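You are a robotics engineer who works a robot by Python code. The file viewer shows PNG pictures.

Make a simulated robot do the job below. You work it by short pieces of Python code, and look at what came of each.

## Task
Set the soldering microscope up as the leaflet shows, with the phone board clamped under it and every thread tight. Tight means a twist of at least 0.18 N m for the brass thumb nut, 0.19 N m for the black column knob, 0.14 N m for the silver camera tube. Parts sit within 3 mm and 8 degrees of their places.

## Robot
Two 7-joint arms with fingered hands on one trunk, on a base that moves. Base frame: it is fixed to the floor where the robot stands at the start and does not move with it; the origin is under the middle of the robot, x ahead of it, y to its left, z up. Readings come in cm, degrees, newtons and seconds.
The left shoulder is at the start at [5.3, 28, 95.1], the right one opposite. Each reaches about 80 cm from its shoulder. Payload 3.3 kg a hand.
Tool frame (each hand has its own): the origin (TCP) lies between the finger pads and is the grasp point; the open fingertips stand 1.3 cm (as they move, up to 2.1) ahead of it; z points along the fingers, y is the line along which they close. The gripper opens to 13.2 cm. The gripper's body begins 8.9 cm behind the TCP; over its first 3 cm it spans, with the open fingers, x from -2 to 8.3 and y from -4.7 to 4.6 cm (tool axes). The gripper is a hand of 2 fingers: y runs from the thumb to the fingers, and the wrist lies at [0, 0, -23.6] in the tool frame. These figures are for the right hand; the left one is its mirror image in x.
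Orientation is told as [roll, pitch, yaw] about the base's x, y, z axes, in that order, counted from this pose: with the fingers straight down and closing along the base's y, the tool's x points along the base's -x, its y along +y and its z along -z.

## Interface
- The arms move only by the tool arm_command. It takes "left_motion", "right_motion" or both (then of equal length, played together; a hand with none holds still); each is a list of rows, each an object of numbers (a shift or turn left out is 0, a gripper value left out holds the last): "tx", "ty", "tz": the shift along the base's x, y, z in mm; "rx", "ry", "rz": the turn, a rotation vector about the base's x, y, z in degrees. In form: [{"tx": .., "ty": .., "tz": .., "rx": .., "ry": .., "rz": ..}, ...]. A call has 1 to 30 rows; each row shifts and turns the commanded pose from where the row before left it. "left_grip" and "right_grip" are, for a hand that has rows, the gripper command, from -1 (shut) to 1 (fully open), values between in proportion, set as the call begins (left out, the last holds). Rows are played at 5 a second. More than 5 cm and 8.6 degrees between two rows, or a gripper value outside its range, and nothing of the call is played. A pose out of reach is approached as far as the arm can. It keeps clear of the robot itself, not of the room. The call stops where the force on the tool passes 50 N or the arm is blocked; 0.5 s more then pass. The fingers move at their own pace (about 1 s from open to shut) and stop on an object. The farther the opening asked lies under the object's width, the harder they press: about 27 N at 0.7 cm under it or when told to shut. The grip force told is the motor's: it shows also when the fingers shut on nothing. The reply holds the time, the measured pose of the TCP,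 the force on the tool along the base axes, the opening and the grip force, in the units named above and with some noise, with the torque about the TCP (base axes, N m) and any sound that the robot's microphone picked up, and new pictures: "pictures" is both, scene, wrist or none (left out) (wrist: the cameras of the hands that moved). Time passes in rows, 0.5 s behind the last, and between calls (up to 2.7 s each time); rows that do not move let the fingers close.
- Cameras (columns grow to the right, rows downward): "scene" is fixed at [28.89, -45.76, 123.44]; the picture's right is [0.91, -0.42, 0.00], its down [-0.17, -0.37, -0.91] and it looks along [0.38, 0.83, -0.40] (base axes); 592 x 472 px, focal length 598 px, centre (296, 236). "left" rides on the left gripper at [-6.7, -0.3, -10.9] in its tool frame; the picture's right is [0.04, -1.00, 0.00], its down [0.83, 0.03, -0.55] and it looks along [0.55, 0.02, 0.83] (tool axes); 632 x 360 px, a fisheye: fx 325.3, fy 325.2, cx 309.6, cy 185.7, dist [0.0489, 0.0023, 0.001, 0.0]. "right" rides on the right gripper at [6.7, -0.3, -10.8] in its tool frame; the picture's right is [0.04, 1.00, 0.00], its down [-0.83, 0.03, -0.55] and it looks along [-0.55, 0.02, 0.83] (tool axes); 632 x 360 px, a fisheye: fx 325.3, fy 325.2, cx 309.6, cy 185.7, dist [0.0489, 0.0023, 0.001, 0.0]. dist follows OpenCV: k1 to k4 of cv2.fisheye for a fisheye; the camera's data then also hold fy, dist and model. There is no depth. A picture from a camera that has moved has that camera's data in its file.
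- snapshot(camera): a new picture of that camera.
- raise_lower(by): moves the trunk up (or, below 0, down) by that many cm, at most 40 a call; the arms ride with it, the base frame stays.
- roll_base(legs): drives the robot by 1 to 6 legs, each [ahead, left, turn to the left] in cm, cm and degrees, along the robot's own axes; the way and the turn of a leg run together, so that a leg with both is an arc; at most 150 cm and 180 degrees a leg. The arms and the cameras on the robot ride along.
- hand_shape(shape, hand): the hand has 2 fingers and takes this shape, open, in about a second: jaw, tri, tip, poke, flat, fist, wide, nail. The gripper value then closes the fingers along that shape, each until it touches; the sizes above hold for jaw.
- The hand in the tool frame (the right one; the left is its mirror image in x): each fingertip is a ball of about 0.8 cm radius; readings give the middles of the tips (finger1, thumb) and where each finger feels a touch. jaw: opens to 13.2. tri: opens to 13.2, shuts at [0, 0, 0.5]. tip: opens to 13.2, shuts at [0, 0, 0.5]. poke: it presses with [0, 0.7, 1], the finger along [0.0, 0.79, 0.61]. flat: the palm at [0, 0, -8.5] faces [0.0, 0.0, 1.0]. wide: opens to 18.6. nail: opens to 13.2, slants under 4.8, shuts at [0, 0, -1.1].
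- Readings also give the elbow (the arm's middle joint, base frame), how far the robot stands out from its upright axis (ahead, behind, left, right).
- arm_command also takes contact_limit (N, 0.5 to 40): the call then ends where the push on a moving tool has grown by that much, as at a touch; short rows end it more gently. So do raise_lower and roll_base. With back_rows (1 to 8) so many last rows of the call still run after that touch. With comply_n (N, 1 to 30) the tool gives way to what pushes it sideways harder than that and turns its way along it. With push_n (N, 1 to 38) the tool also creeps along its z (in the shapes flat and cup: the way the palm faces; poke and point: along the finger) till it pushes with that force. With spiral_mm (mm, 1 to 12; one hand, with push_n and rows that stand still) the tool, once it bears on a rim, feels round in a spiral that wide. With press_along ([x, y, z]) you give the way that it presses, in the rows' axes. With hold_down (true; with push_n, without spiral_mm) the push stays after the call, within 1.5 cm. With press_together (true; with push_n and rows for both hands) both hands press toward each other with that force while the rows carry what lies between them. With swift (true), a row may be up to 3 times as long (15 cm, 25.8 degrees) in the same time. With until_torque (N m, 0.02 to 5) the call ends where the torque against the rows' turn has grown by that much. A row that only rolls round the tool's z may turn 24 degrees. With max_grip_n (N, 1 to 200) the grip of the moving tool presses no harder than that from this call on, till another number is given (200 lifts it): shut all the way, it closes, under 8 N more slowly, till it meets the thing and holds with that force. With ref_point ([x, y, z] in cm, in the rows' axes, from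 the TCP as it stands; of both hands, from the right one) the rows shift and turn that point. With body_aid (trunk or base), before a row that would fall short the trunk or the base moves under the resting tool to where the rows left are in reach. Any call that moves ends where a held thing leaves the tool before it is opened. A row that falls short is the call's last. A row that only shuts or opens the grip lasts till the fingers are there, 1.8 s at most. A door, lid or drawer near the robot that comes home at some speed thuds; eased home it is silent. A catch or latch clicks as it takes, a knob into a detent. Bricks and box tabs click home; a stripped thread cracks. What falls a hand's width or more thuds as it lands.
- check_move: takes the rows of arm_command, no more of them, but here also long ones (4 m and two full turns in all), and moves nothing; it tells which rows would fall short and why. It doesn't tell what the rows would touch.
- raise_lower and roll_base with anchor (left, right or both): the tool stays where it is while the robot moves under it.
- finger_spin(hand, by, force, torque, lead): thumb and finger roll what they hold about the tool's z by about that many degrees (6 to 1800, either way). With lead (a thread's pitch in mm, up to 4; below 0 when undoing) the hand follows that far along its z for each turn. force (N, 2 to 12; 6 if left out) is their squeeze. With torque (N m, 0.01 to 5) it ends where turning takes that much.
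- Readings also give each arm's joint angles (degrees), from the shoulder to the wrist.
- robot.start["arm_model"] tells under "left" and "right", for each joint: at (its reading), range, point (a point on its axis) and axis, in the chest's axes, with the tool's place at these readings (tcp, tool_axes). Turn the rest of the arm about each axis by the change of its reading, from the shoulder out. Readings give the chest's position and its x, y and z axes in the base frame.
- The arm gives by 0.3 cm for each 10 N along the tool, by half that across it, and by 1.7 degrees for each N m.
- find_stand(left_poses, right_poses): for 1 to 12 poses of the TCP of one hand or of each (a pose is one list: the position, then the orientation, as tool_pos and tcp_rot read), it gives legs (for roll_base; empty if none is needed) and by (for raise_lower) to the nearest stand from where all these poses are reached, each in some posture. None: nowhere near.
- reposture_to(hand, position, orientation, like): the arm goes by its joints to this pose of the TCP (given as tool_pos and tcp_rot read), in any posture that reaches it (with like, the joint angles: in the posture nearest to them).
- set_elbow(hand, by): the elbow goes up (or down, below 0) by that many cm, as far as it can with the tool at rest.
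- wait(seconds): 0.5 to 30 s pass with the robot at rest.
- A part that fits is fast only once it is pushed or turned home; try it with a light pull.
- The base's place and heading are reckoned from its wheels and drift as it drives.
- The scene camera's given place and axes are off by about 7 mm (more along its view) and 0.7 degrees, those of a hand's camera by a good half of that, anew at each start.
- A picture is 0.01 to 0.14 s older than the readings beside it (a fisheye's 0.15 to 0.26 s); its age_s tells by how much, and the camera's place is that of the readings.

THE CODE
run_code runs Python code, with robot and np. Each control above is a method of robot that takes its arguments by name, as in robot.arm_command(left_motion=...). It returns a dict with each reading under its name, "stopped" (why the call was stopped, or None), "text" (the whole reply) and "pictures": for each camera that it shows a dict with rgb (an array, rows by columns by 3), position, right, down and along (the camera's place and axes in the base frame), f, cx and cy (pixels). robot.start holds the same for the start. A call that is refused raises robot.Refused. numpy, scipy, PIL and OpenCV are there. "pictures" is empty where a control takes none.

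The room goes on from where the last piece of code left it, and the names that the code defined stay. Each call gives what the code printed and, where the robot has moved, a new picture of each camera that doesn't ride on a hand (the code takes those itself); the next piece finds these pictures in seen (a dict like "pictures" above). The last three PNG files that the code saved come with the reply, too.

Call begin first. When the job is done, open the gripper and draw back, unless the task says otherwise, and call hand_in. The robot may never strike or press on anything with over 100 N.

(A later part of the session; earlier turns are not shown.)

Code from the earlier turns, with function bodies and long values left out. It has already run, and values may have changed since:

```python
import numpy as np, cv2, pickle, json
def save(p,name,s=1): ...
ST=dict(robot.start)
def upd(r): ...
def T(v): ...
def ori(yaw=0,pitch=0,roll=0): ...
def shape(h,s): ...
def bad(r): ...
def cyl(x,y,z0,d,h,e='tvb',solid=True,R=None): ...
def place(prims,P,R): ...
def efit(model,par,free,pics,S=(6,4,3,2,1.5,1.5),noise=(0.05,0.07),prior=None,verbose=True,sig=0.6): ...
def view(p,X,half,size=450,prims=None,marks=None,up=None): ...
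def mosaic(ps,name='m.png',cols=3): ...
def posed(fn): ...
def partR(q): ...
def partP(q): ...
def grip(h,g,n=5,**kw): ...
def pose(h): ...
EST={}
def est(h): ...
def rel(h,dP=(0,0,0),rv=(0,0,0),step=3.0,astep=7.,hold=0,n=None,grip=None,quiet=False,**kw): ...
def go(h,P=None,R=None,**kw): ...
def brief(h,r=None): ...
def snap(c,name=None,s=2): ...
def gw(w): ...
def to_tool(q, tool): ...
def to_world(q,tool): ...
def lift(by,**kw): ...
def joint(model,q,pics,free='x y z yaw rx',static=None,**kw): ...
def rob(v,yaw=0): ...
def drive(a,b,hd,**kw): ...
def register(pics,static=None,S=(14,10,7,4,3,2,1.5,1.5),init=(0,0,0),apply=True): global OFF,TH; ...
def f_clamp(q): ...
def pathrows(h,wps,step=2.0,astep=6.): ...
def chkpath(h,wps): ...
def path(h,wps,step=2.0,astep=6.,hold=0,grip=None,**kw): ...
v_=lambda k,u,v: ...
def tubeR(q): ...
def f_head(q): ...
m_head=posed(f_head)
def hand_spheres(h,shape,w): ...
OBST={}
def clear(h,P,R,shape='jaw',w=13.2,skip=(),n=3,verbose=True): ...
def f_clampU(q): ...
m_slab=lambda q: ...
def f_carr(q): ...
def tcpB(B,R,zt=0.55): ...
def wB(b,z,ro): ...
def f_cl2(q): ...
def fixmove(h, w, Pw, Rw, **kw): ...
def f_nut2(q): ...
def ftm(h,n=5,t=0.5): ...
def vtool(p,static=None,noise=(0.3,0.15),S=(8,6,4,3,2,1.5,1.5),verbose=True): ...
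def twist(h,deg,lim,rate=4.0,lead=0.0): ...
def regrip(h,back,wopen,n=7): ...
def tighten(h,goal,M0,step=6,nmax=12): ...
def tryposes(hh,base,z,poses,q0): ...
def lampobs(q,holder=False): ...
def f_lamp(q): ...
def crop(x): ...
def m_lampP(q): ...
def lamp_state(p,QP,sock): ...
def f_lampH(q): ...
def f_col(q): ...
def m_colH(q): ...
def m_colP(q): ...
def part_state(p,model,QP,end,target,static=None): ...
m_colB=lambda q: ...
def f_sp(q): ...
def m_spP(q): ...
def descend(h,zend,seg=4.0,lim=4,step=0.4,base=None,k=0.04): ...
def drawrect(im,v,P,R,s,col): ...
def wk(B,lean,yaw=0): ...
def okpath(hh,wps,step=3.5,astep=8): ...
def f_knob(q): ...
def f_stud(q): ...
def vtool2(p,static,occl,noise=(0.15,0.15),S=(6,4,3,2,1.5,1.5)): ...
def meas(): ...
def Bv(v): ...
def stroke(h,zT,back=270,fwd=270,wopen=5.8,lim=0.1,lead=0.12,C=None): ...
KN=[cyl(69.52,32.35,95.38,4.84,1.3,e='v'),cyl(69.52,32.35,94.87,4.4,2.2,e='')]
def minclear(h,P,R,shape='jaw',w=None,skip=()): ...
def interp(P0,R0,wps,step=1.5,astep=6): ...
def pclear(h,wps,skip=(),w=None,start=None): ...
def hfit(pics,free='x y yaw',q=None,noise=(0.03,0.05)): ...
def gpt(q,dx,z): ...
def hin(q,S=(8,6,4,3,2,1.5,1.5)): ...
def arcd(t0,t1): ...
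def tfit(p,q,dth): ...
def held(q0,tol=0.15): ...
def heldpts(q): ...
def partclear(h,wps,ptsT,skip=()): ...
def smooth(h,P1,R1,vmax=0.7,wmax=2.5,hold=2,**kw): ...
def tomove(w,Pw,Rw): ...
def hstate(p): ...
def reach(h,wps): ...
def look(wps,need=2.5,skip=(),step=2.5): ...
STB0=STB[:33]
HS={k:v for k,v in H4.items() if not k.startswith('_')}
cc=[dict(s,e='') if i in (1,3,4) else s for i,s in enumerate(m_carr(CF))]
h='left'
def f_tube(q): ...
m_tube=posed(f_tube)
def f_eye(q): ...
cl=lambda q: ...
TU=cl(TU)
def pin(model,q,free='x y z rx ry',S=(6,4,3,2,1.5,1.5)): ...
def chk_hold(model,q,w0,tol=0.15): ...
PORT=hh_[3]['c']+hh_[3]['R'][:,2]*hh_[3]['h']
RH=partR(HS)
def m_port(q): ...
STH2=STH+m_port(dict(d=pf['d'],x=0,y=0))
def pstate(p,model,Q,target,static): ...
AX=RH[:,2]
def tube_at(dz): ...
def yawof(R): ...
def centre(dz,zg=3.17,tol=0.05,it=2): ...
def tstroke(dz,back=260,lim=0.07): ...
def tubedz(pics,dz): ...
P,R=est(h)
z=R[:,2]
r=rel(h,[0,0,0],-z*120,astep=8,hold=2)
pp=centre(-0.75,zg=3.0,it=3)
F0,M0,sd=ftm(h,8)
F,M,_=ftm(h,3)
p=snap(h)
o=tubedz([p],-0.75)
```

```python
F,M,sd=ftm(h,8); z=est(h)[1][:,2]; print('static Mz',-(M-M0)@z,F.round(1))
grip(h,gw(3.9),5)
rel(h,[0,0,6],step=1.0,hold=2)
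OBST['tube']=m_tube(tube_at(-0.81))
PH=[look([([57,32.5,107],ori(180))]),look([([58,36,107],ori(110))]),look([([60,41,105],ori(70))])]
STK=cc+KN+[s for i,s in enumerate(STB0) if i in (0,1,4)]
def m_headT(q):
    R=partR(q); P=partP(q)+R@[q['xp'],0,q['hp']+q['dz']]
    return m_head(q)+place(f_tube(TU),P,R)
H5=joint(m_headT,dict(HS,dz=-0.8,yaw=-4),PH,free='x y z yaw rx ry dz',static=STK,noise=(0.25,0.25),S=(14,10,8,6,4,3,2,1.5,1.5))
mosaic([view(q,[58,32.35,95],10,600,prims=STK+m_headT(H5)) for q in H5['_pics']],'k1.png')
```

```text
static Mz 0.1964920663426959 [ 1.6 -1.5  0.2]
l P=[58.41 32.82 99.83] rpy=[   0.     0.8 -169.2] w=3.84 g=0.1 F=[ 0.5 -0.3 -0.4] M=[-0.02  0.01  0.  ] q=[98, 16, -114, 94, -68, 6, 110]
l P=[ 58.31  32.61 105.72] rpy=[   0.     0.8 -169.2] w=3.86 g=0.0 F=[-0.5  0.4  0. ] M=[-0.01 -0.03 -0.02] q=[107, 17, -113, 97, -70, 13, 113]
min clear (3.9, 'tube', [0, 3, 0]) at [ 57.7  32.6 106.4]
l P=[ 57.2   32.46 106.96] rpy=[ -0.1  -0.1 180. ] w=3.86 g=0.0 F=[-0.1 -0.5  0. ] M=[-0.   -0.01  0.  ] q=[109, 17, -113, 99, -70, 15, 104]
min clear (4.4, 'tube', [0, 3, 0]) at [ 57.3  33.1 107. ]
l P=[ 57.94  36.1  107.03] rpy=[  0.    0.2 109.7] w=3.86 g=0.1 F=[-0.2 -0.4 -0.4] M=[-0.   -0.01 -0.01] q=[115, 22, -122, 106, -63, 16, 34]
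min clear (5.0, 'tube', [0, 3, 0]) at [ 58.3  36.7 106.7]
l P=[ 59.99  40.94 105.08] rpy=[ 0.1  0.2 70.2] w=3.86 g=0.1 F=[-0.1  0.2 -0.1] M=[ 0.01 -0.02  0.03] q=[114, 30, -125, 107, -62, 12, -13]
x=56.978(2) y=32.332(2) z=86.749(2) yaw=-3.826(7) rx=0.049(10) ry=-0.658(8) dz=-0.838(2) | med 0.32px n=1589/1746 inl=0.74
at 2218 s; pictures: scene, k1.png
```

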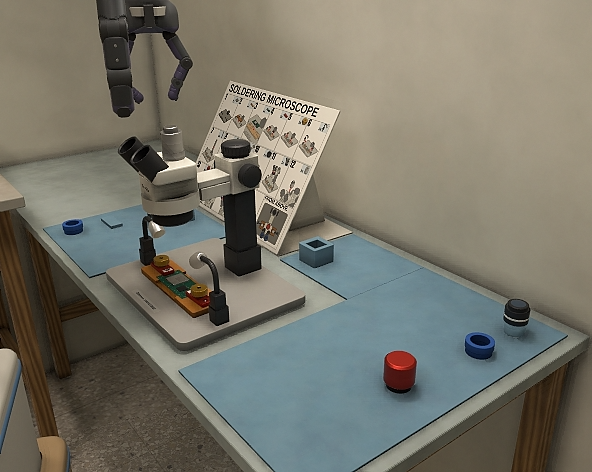

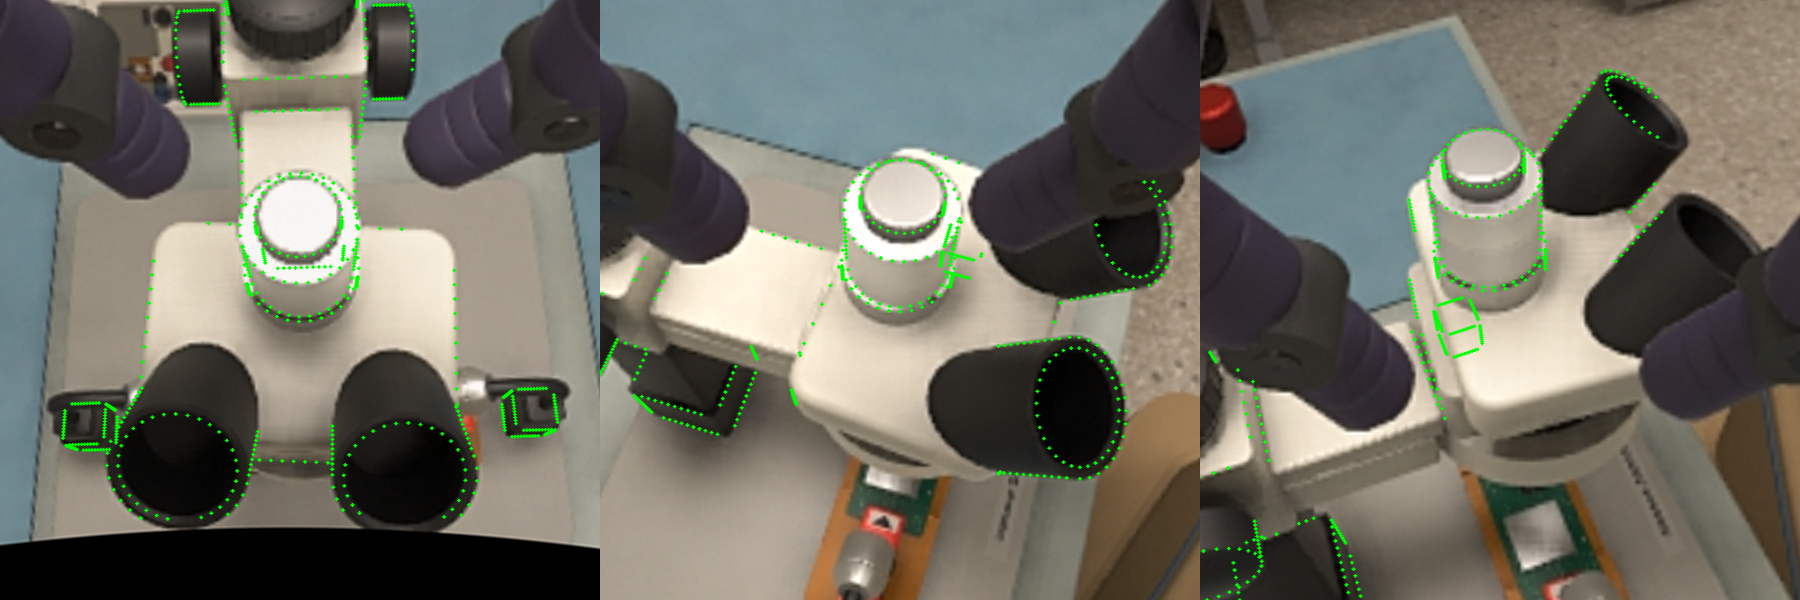

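```python
HS=cl(H5); OBST['head']=m_headT(HS); OBST.pop('tube',None)
shape(h,'jaw') if False else None
look([([57,33,108],ori(176.2))])
shape(h,'jaw'); grip(h,gw(11.5),4)
Pg=partP(HS)+partR(HS)@[0,0,9.05]
p=look([(Pg+[0,0,9],ori(176.2))],need=1.0)
Pv,Rv,pp=vtool(p,STK+m_headT(HS)); off=Pv-p['tool'][0]; print(off)
p=look([(Pg-off+[0,0,3],ori(176.2))],need=0.4,step=1.0)
Pv,Rv,pp=vtool(p,STK+m_headT(HS)); off=Pv-p['tool'][0]; print(off)
go(h,Pg-off,ori(176.2),step=0.5,hold=2,contact_limit=3)
p=snap(h); Pv,Rv,pp=vtool(p,STK+m_headT(HS)); print(Pv-Pg, yawof(Rv)); save(p,'k0.png',2)
```

```text
min clear (4.3, 'head', [0, 3, 0]) at [ 58.3  36.5 106.7]
l P=[ 57.07  32.9  107.89] rpy=[ -0.2   0.2 176.1] w=3.86 g=0.1 F=[-0.3 -0.  -0.1] M=[ 0.05 -0.01  0.01] q=[112, 17, -114, 101, -69, 16, 102]
l P=[ 57.05  32.92 107.86] rpy=[ -0.3   0.  176.1] w=12.69 g=0.1 F=[0.7 0.8 1.5] M=[-0.03 -0.04 -0.03] q=[112, 17, -114, 101, -69, 16, 102]
[[-0.03, 7.3, 0.57], [-0.01, -7.33, 0.45]]
l P=[ 57.05  32.92 107.86] rpy=[ -0.3   0.  176.1] w=11.38 g=0.0 F=[0.  0.2 0.1] M=[ 0.03 -0.01 -0.02] q=[112, 17, -114, 101, -69, 16, 102]
min clear (5.3, 'head', [0, 7, 0]) at [ 56.9  32.3 104.8]
l P=[ 56.84  32.3  104.76] rpy=[ -0.3   0.  176.1] w=11.4 g=0.1 F=[ 0.  -0.1 -0.2] M=[-0.01 -0.01  0.  ] q=[107, 16, -115, 99, -67, 13, 102]
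 | med 0.32px n=594/674 inl=0.74
[-0.15 -0.29  0.24]
min clear (1.3, 'head', [0, 7, 0]) at [57.  32.6 98.6]
l P=[56.93 32.7  98.53] rpy=[ -0.3   0.  176.1] w=11.4 g=0.0 F=[ 0.3  0.1 -0.1] M=[-0.   -0.01  0.04] q=[99, 14, -120, 95, -62, 6, 99]
 | med 0.42px n=438/646 inl=0.68
[-0.04 -0.29  0.11]
l P=[56.96 32.68 95.67] rpy=[  0.   -0.2 176.3] w=11.4 g=0.1 F=[ 0.6 -0.  -0.1] M=[-0.02 -0.03 -0.01] q=[95, 14, -121, 92, -60, 3, 97]
 | med 0.47px n=354/636 inl=0.64
[ 0.02  0.07 -0.1 ] 176.6659347102171
at 2230 s; pictures: scene, k0.png
```

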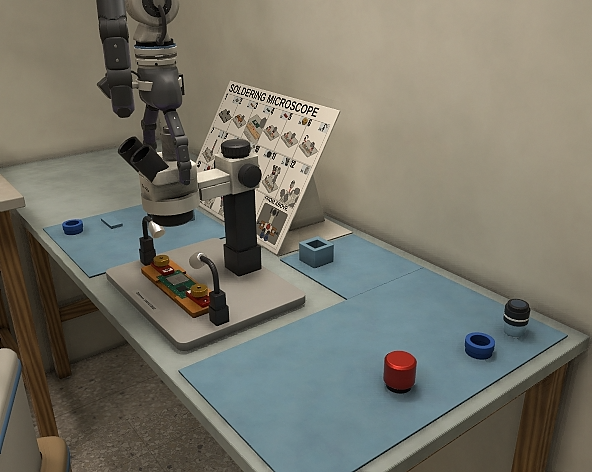

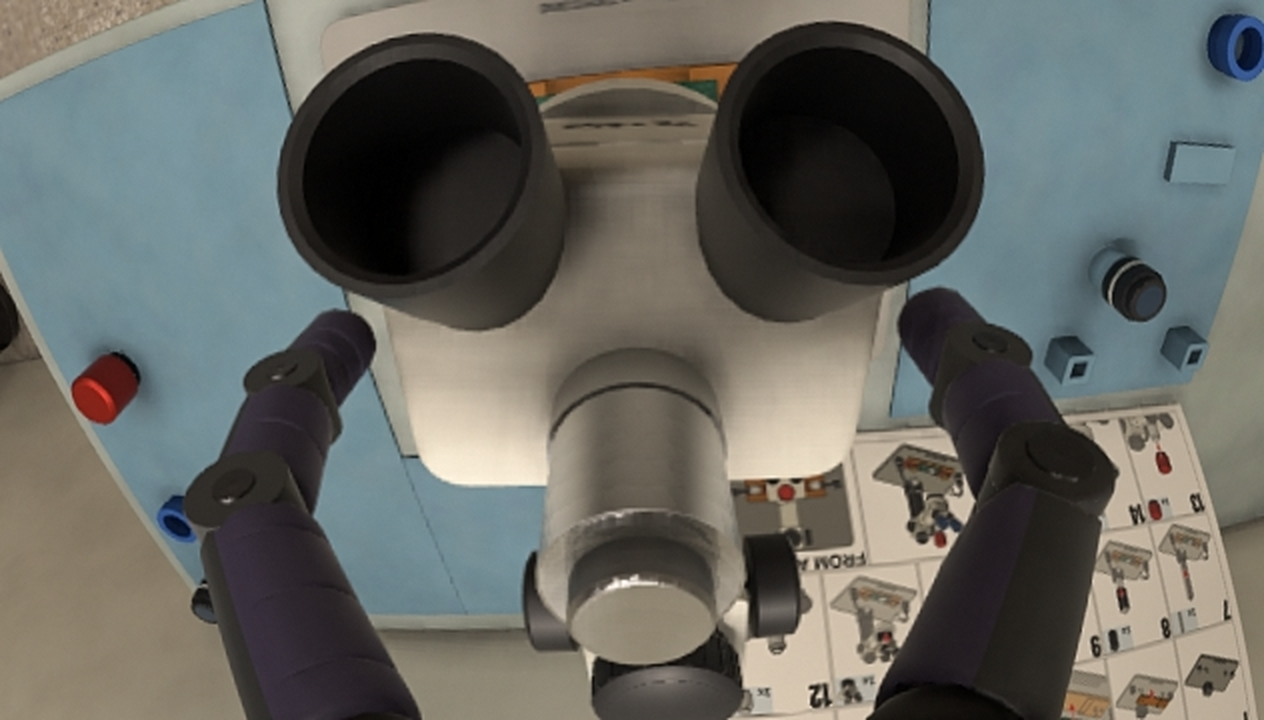

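```python
grip(h,gw(9.9),3); grip(h,-1,6,max_grip_n=10)
r=rel(h,[0,0,0],[0,0,4.3],n=6,hold=2)
grip(h,gw(11.5),5)
rel(h,[0,0,11],step=1.0,hold=2,contact_limit=4)
PH=[snap(h),look([([58,36,107.5],ori(110))]),look([([60,41,106],ori(70))])]
H5=joint(m_headT,dict(HS,yaw=-0.5),PH,free='x y z yaw rx ry dz',static=STK,noise=(0.25,0.25),S=(14,10,8,6,4,3,2,1.5,1.5))
mosaic([view(q,[58,32.35,95],10,600,prims=STK+m_headT(H5)) for q in H5['_pics']],'k1.png')
```

```text
l P=[56.96 32.69 95.67] rpy=[  0.   -0.2 176.4] w=10.02 g=0.1 F=[ 0.1 -0.5 -0.1] M=[ 0.02 -0.01 -0.01] q=[95, 14, -121, 92, -60, 3, 97]
l P=[56.96 32.68 95.69] rpy=[  0.1  -0.2 176.3] w=9.09 g=9.7 F=[ 0.1 -1.   0. ] M=[-0.03  0.01  0.02] q=[95, 14, -121, 92, -60, 3, 97] | left_touch: [[0.06, 4.83, 0.45], [0.01, -4.82, 0.52]]
l P=[56.94 32.72 95.68] rpy=[   0.    -0.2 -179.2] w=9.09 g=10.0 F=[ 1.8 -2.5  0.2] M=[-0.01 -0.04 -0.01] q=[94, 14, -120, 92, -61, 3, 101] | left_touch: [[-0.02, 4.78, 0.41], [-0.01, -4.78, 0.48]]
l P=[56.8  32.69 95.5 ] rpy=[   0.    -0.3 -179.2] w=11.59 g=0.0 F=[ 0.4 -0.3 -0.2] M=[0.03 0.01 0.02] q=[94, 14, -120, 92, -61, 3, 101]
l P=[ 57.01  32.69 106.57] rpy=[   0.    -0.3 -179.2] w=11.59 g=0.0 F=[ 0.1 -0.2  0.3] M=[-0.03  0.02  0.02] q=[109, 17, -113, 101, -69, 15, 106]
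min clear (5.7, 'head', [0, 7, 0]) at [ 57.4  34.1 107. ]
l P=[ 58.07  36.07 107.48] rpy=[  0.2  -0.1 110.3] w=11.59 g=0.1 F=[-0.  -0.2  0.3] M=[ 0.01  0.01 -0.02] q=[116, 21, -123, 106, -61, 17, 35]
min clear (5.8, 'head', [0, 7, 0]) at [ 58.9  38.2 106.8]
l P=[ 59.98  41.02 105.92] rpy=[ 0.2  0.2 70.1] w=11.59 g=0.0 F=[-0.   0.1  0.1] M=[ 0.02 -0.01 -0.01] q=[115, 30, -126, 108, -62, 14, -13]
x=57.026(2) y=32.323(2) z=86.666(2) yaw=0.661(6) rx=-0.054(8) ry=-0.742(8) dz=-0.829(2) | med 0.31px n=1781/1986 inl=0.74
at 2249 s; pictures: scene, k1.png
```

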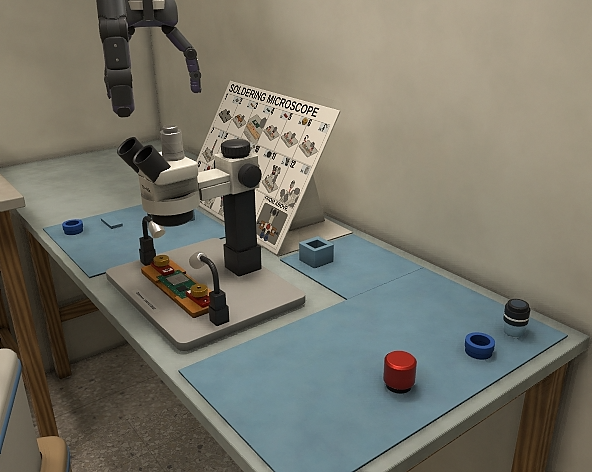

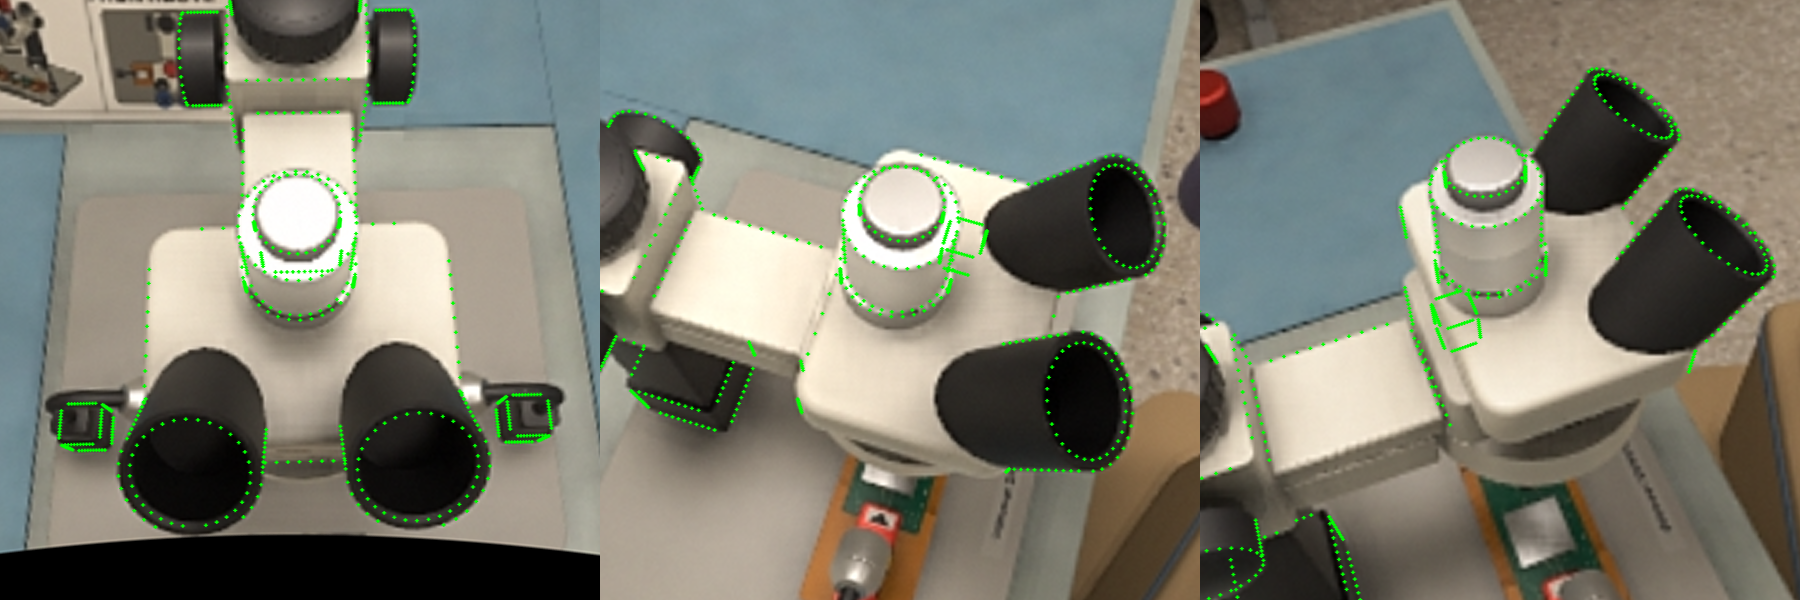

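```python
HS=cl(H5); OBST['head']=m_headT(HS); STH=cc+KN+m_headT(HS); STR=STH+[s for i,s in enumerate(STB0) if i in (0,1,4)]
P_,R_=rob([32,22,115],180)
look([([56,40,110],ori(120)),(P_,R_)])
drive(15,32,22)
h='right'
grip(h,gw(6),4)
PS=[look([([56,32,108],ori(10))]),look([([58,29,107.5],ori(70))]),look([([60,23,106],ori(110))])]
q,_=register(PS,static=STR)
mosaic([view(p,[58,32.35,95],11,600,prims=_) for p in q['_pics']],'k1.png')
```

```text
min clear (7.7, 'head', [0, 7, 0]) at [ 59.1  40.8 106.9]
l P=[ 52.83  40.19 114.98] rpy=[ -0.2   0.1 157.1] w=11.59 g=0.0 F=[0.  0.5 0.3] M=[-0.   -0.02  0.01] q=[126, 31, -111, 125, -71, 24, 91]
l P=[ 35.65  64.76 114.95] rpy=[  -0.2    0.2 -157.1] w=11.59 g=0.0 F=[-0.2 -0.4 -0.6] M=[-0.01 -0.02 -0.01] q=[126, 31, -111, 125, -71, 24, 91]
r P=[ 54.11  27.8  113.93] rpy=[-0.1  0.  23.2] w=11.89 g=0.1 F=[-0.1  0.8 -0.1] M=[-0.04 -0.02  0.02] q=[113, 27, -98, 115, -84, 20, 87]
base [14.82 31.88 22.86] [38.1, 30.2, 47.7, 44.5]
r P=[ 54.14  27.75 113.92] rpy=[ 0.   0.  23.2] w=6.02 g=0.0 F=[ 0.   0.1 -0. ] M=[0.02 0.01 0.  ] q=[113, 27, -98, 115, -84, 20, 87]
min clear (6.1, 'head', [0, -4, 0]) at [ 56.  32. 108.]
r P=[ 55.84  31.97 108.02] rpy=[-0.1  0.  10.1] w=6.02 g=0.1 F=[ 0.2 -0.  -0.2] M=[ 0.   -0.02 -0.01] q=[110, 17, -112, 103, -70, 15, 98]
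min clear (5.5, 'head', [0, 4, 0]) at [ 57.4  29.9 107.7]
r P=[ 57.98  28.88 107.57] rpy=[ 0.3 -0.3 70.4] w=6.02 g=0.2 F=[ 0.1 -0.2  0.3] M=[-0.01 -0.02  0.  ] q=[115, 21, -121, 105, -63, 17, 34]
min clear (5.8, 'head', [0, 4, 0]) at [ 58.3  28.1 107.3]
r P=[ 59.92  23.04 106.09] rpy=[  0.1   0.2 109.9] w=6.02 g=0.0 F=[-0.1 -0.1  0.1] M=[ 0.02 -0.01  0.  ] q=[116, 31, -126, 109, -62, 14, -12]
x=0.011(3) y=0.557(3) z=-0.022(2) yaw=-0.352(5) | med 0.45px n=1595/1890 inl=0.67
TH 13.792092755996332 OFF [-0.36  0.17  0.  ] base [14.81 31.06 23.21]
at 2264 s; pictures: scene, k1.png
```

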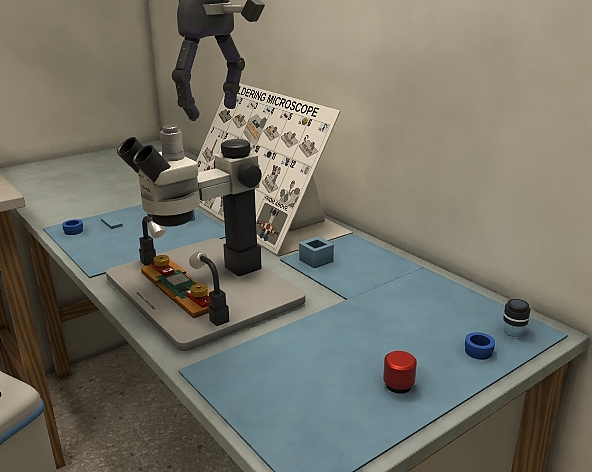

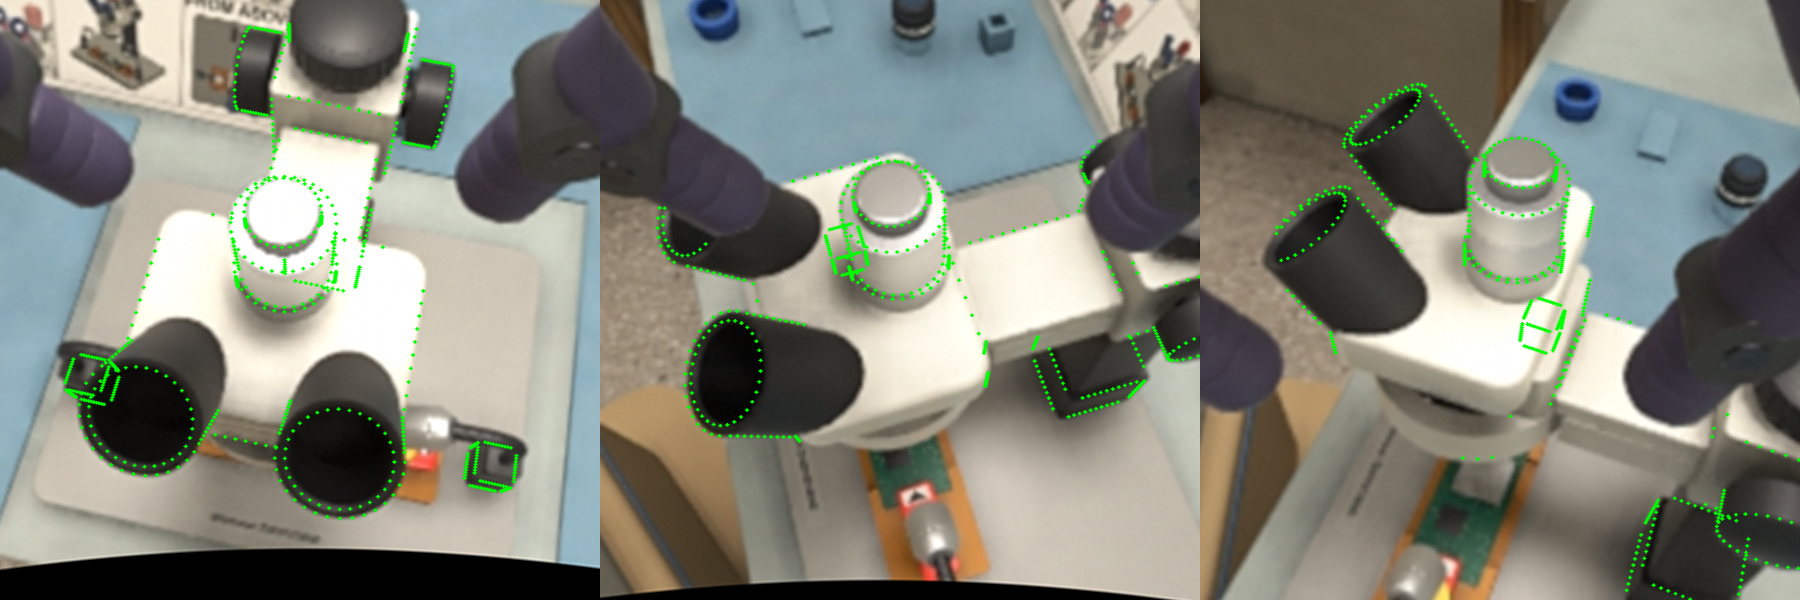

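```python
look([([62,9,104],ori(90))])
lift(-16)
PT=[look([([68.6,-7,83],ori(90))])]
PT.append(look([([68,-7.5,83],ori(30))]))
PT.append(look([([63,-7,83],ori(0,-15)),([61,-7.2,78.5],ori(0,-42))],need=2))
PT.append(look([([63,-7,83],ori(0,-15)),([68,-7.5,83],ori(-30))],need=2))
mosaic([view(p,[68.6,-7.5,74.8],4,500) for p in PT],'k1.png')
```

```text
min clear (9.6, 'head', [0, 4, 0]) at [ 60.2  21.2 105.9]
r P=[ 62.03   9.11 103.85] rpy=[-0.2 -0.2 90.2] w=6.02 g=0.0 F=[ 0.1 -0.1  0.2] M=[0.03 0.02 0.01] q=[116, 56, -130, 112, -68, 7, -14]
l P=[35.5  63.87 98.91] rpy=[  -0.3    0.2 -156.8] w=11.59 g=0.1 F=[ 0.5 -0.3  0.2] M=[0. 0. 0.] q=[118, 33, -97, 125, -84, 22, 91]
r P=[62.01  8.91 87.97] rpy=[-0.2 -0.2 90.2] w=6.02 g=0.1 F=[ 0.5 -0.1 -0.8] M=[ 0.02 -0.01 -0.03] q=[100, 61, -102, 112, -83, 1, -17]
chest [ 15.72  31.39 119.39] [-47.3, 28.8]
min clear (4.5, 'red', [0, 4, 0]) at [68.6 -7.  83. ]
r P=[68.36 -7.03 83.07] rpy=[ 0.  -0.1 89.7] w=6.01 g=0.1 F=[ 0.5 -0.2  0.1] M=[ 0.01 -0.03  0.02] q=[99, 71, -117, 79, -70, 6, -58]
min clear (4.4, 'red', [0, -4, 0]) at [68.4 -7.1 83. ]
r P=[68.07 -7.44 82.94] rpy=[ 0.2  0.2 30. ] w=6.01 g=0.1 F=[ 0.   0.3 -0.3] M=[0.03 0.   0.01] q=[93, 72, -108, 79, -74, 4, 0]
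min clear (4.4, 'red', [0, -4, 0]) at [67.2 -7.4 83. ]
r P=[60.99 -7.25 78.51] rpy=[  0.2 -41.8  -0.4] w=6.01 g=0.1 F=[ 0.3 -0.1  0.2] M=[-0.04  0.01  0.  ] q=[66, 97, -135, 124, 27, -41, 0]
min clear (4.4, 'red', [0, 4, 0]) at [68.  -7.5 83. ]
r P=[68.   -7.28 83.09] rpy=[  0.    0.  -29.9] w=6.01 g=0.1 F=[ 0.6 -0.2  0.2] M=[-0.   -0.02 -0.01] q=[83, 74, -90, 78, -81, -1, 58]
at 2281 s; pictures: scene, k1.png
```

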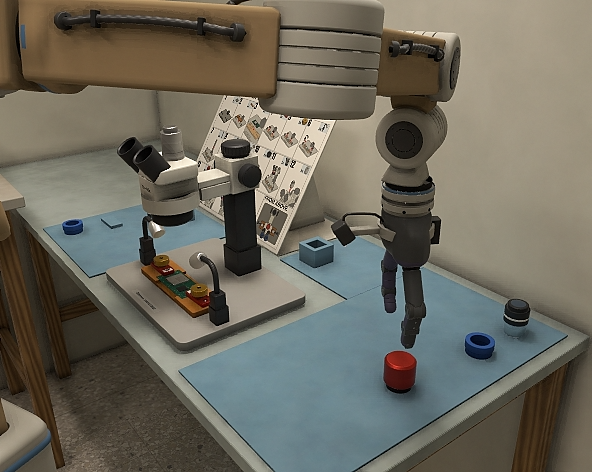

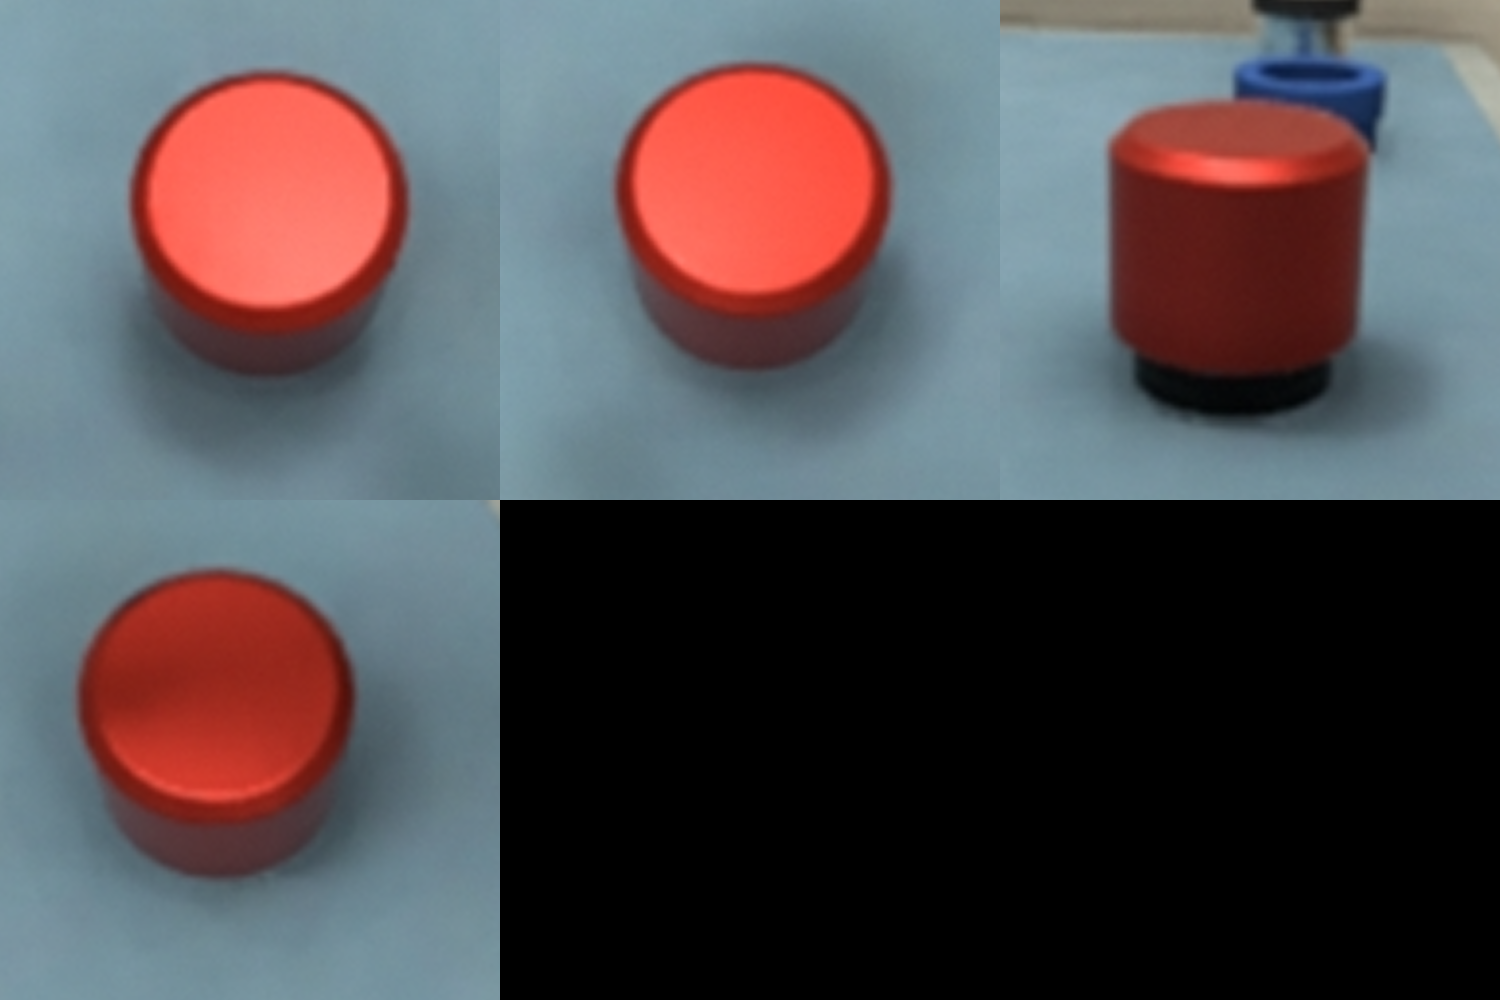

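```python
def f_cam(q):
    return [cyl(0,0,0,q['d0'],q['h0'],e='vb'),cyl(0,0,q['h0'],q['d1'],q['h1']-q['h0'],e='fvb'),cyl(0,0,q['h1'],q['d2'],q['h2']-q['h1'],e='t')]
m_cam=posed(f_cam)
RC=dict(x=68.6,y=-7.6,z=72.4,yaw=0,rx=0,ry=0,d0=3.3,h0=1.1,d1=4.1,h1=4.15,d2=3.55,h2=4.45)
RC=efit(m_cam,RC,'x y',PT,S=(14,10,8,6,4,3),noise=(0.05,0.1))
RC=efit(m_cam,RC,'x y d0 h0 d1 h1 d2 h2',PT,S=(6,4,3,2,1.5,1.5),noise=(0.08,0.1))
mosaic([view(p,[68.6,-7.6,74.8],3.5,420,prims=m_cam(RC)) for p in RC['_pics']],'k0.png')
RC=cl(RC); OBST['red']=m_cam(RC)
shape(h,'tip'); grip(h,gw(5.8),5)
p1=look([([RC['x'],RC['y'],81],ori(60)),([RC['x'],RC['y'],78.5],ori(90))],need=0.5,step=1.5)
T1=efit(m_cam,RC,'x y z',[p1],S=(6,4,3,2,1.5,1.5),noise=None)
p2=look([([T1['x'],T1['y'],75.8],ori(90))],need=0.3,step=0.8)
T2=efit(m_cam,RC,'x y z',[p2],S=(6,4,3,2,1.5,1.5),noise=None)
T2b=efit(m_cam,RC,'x y',[p2],S=(6,4,3,2,1.5,1.5),noise=None)
print(p2['tool'][0],ST[h+'_fingertips'])
mosaic([view(p2,[RC['x'],RC['y'],75],4,700,prims=m_cam(T2))],'k1.png')
```

```text
x=68.961(3) y=-7.249(3) | med 0.28px n=349/352 inl=0.84
x=68.980(5) y=-7.238(4) d0=3.305(3) h0=0.937(3) d1=4.090(1) h1=4.041(3) d2=3.554(1) h2=4.242(2) | med 0.16px n=332/351 inl=0.96
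r P=[68.02 -7.3  83.07] rpy=[ -0.1   0.  -29.9] w=12.87 g=0.1 F=[0.2 0.5 0.5] M=[-0.02 -0.03 -0.01] q=[83, 74, -90, 78, -81, -1, 58]
[[-0.04, 7.41, 0.55], [-0.01, -7.37, 0.53]]
r P=[68.02 -7.3  83.07] rpy=[ -0.1   0.  -29.9] w=5.78 g=0.0 F=[-0.2 -0.1  0. ] M=[ 0.   -0.03  0.  ] q=[83, 74, -90, 78, -81, -1, 58]
min clear (1.4, 'red', [0, 4, 0]) at [69.  -7.2 78.5]
r P=[68.91 -7.34 78.57] rpy=[ 0.  -0.1 90.3] w=5.78 g=0.0 F=[-0.1 -0.3 -0. ] M=[ 0.01 -0.06  0.  ] q=[88, 68, -112, 73, -66, 6, -61]
x=68.914(1) y=-7.385(2) z=72.457(3) | med 0.23px n=84/84 inl=0.92
min clear (0.8, 'red', [0, -4, 0]) at [68.9 -7.3 77.2]
r P=[68.76 -7.35 75.87] rpy=[ 0.  -0.1 90.3] w=5.78 g=0.0 F=[-0.1  0.1 -0.1] M=[ 0.03 -0.04  0.02] q=[83, 67, -112, 70, -60, 6, -61]
x=68.956(0) y=-7.368(2) z=72.553(2) | med 0.27px n=77/87 inl=0.83
x=68.943(1) y=-7.234(1) | med 0.46px n=78/88 inl=0.56
[68.86 -7.39 75.78] [[-0.01, 3.65, 0.48], [0.02, -3.7, 0.48]]
at 2290 s; pictures: scene, k0.png, k1.png
```

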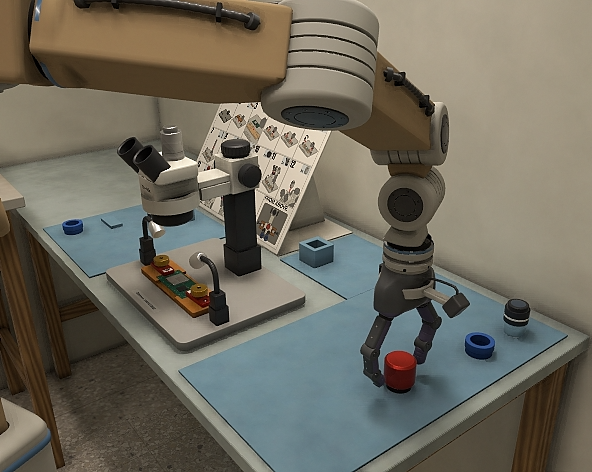

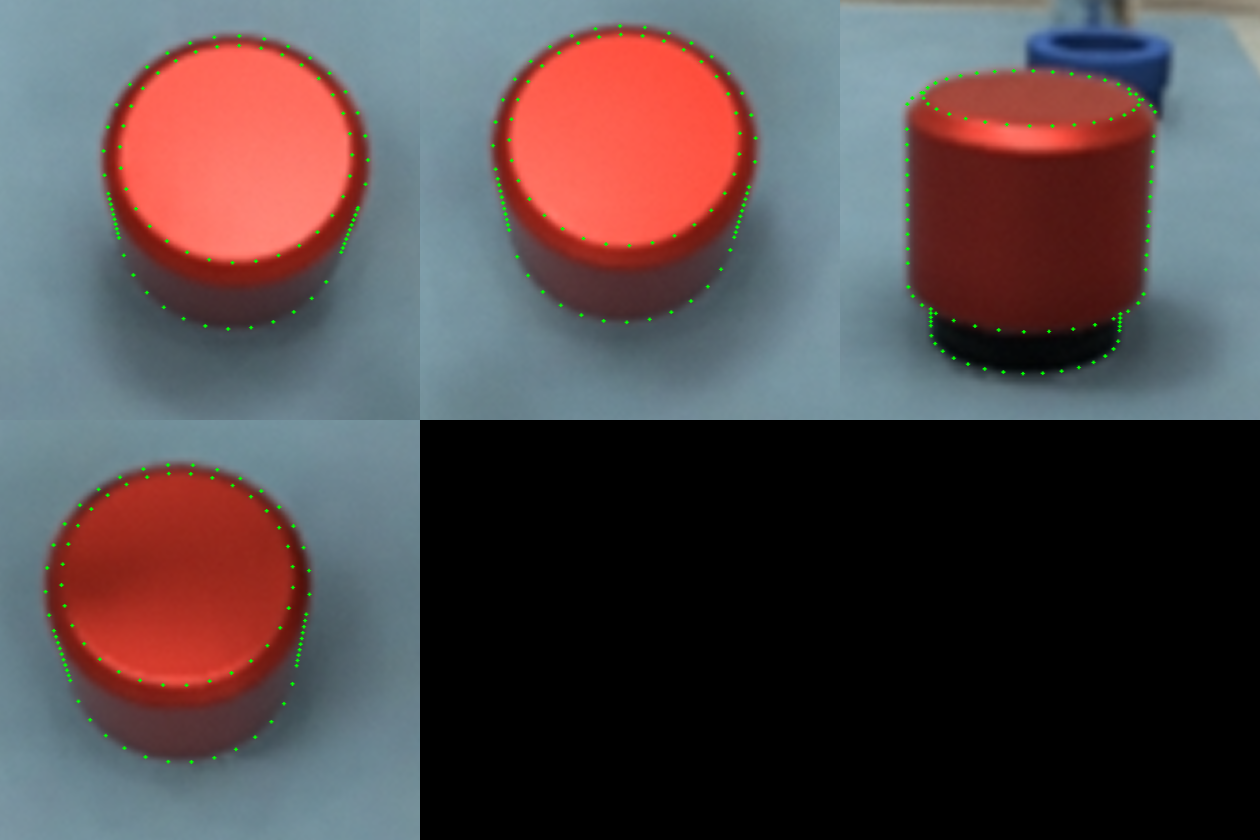

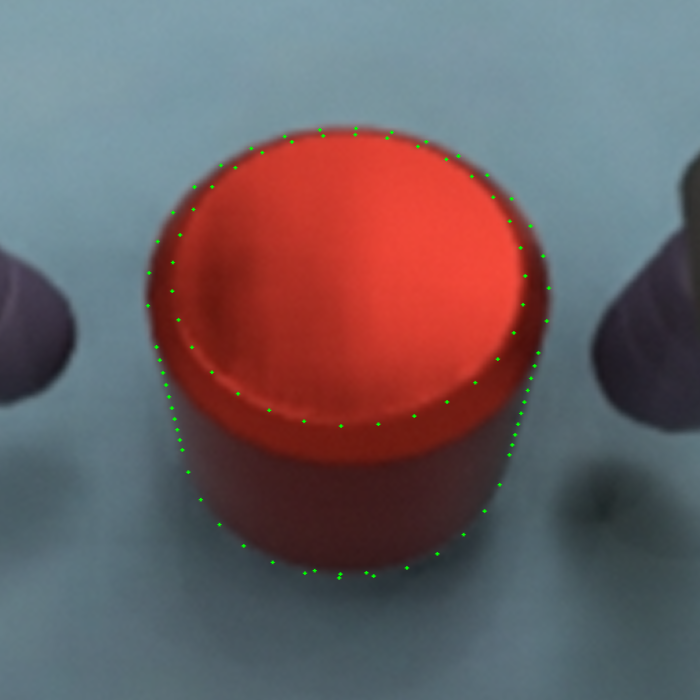

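```python
pa=look([([68.95,-7.3,75.8],ori(45)),([68.95,-7.3,75.8],ori(0))],need=0.3)
pb=look([([68.95,-7.3,75.8],ori(45)),([68.95,-7.3,75.8],ori(90))],need=0.3)
T3=efit(m_cam,RC,'x y z d1 d2 h1 h2 h0',[p2,pa,pb],S=(6,4,3,2,1.5,1.5),noise=(0.03,0.05),prior=dict(h2=0.02,h0=0.05))
print(pb['tool'][0])
go(h,est(h)[0]+np.r_[(partP(T3)-pb['tool'][0])[:2],0],ori(90),hold=2)
p2=snap(h); T2=efit(m_cam,cl(T3),'x y',[p2],S=(6,4,3,2,1.5,1.5),noise=None)
QC0=to_tool(cl(T2),p2['tool']); print(partP(QC0))
```

```text
min clear (0.7, 'red', [0, -4, 0]) at [68.9 -7.4 75.8]
r P=[69.05 -7.39 75.69] rpy=[-0.1  0.3  0. ] w=5.78 g=0.1 F=[-0.1  0.  -0.2] M=[0.   0.05 0.  ] q=[72, 67, -93, 66, -68, 1, 24]
min clear (0.7, 'red', [0, 4, 0]) at [69.  -7.3 75.8]
r P=[68.86 -7.33 75.78] rpy=[ 0.3 -0.3 89.8] w=5.78 g=0.0 F=[0.  0.  0.2] M=[-0.02 -0.01 -0.03] q=[82, 66, -110, 69, -62, 7, -61]
x=68.972(2) y=-7.325(2) z=72.696(5) d1=4.097(2) d2=3.506(1) h1=3.881(2) h2=4.243(2) h0=0.988(3) | med 0.22px n=248/262 inl=0.83
[68.97 -7.34 75.78]
r P=[68.84 -7.31 75.8 ] rpy=[-0.2  0.  89.8] w=5.78 g=0.1 F=[ 0.2 -0.1  0.4] M=[ 0.    0.01 -0.03] q=[82, 67, -110, 70, -62, 6, -61]
x=68.919(0) y=-7.422(1) | med 0.21px n=85/87 inl=0.84
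[0.11 0.03 3.09]
at 2299 s; pictures: scene
```

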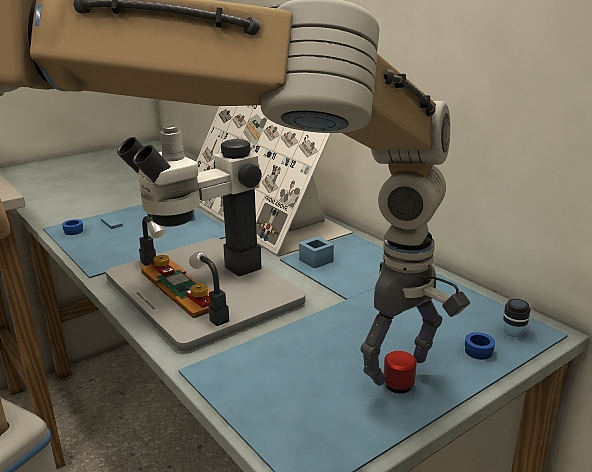

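```python
RC=dict(RC,d2=3.53,h1=3.95,h0=0.96)
T2=efit(m_cam,dict(RC,z=72.6,x=68.92,y=-7.37),'x y',[p2],S=(6,4,3,2,1.5,1.5),noise=None)
QC0=to_tool(cl(T2),p2['tool']); print(partP(QC0))
grip(h,gw(4.5),3); grip(h,-1,7,max_grip_n=7)
QC,p=pin(m_cam,QC0,'x y'); Q5,_=pin(m_cam,QC,'x y z')
rel(h,[0,0,0.8],n=4,hold=2); Q4,p=pin(m_cam,QC,'x y'); Q5,_=pin(m_cam,QC)
rel(h,[0,0,1.5],n=4,hold=2); Q4,p=pin(m_cam,QC,'x y'); Q5,_=pin(m_cam,QC)
mosaic([view(p,est(h)[0]+[0,0,-0.7],4,700,prims=m_cam(to_world(Q4,p['tool'])))],'k1.png')
```

```text
x=68.919(1) y=-7.385(1) | med 0.41px n=85/87 inl=0.76
[0.08 0.04 3.19]
r P=[68.84 -7.32 75.79] rpy=[-0.2  0.  89.8] w=4.6 g=0.0 F=[-0.1 -0.2  0.2] M=[-0.01 -0.03 -0.02] q=[82, 67, -110, 70, -62, 6, -61]
r P=[68.84 -7.31 75.79] rpy=[-0.2  0.  89.8] w=3.72 g=7.1 F=[ 0.3  0.2 -0. ] M=[0.   0.   0.02] q=[82, 67, -110, 70, -62, 6, -61] | right_touch: [[0.13, 2.1, 0.53], [0.01, -2.07, 0.51]]
x=0.095(1) y=0.121(1) | med 0.45px n=81/84 inl=0.72
  world [68.79 -7.41 72.6 ] rx,ry,yaw [-0.01  0.02  0.05]
x=0.067(1) y=0.125(1) z=3.236(2) | med 0.37px n=80/84 inl=0.70
  world [68.8  -7.38 72.55] rx,ry,yaw [-0.01  0.01  0.04]
r P=[68.91 -7.28 76.44] rpy=[-0.2  0.  89.8] w=3.71 g=7.0 F=[-0.1  0.  -0.8] M=[-0.01 -0.04 -0.01] q=[83, 67, -110, 71, -63, 6, -61] | right_touch: [[0.03, 2.09, 0.53], [-0.05, -2.16, 0.48]]
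x=0.108(1) y=0.125(1) | med 0.51px n=81/84 inl=0.68
  world [68.81 -7.42 73.32] rx,ry,yaw [-0.02  0.02  0.03]
x=0.112(2) y=0.060(2) z=3.191(2) rx=0.364(31) ry=-1.339(28) | med 0.38px n=81/83 inl=0.78
  world [68.88 -7.43 73.3 ] rx,ry,yaw [ 0.33 -1.3   0.02]
r P=[68.8  -7.22 78.05] rpy=[-0.2  0.  89.8] w=3.71 g=7.1 F=[-0.1  0.4 -0.6] M=[ 0.02 -0.    0.  ] q=[88, 68, -113, 73, -64, 6, -60] | right_touch: [[0.13, 2.08, 0.55], [-0.06, -2.1, 0.5]]
x=0.106(1) y=0.120(1) | med 0.46px n=79/84 inl=0.73
  world [68.78 -7.37 74.83] rx,ry,yaw [-0.03  0.01  0.03]
x=0.080(2) y=0.070(1) z=3.206(2) rx=0.741(28) ry=-1.150(26) | med 0.38px n=82/83 inl=0.80
  world [68.84 -7.34 74.82] rx,ry,yaw [ 0.71 -1.14  0.03]
at 2305 s; pictures: scene, k1.png
```

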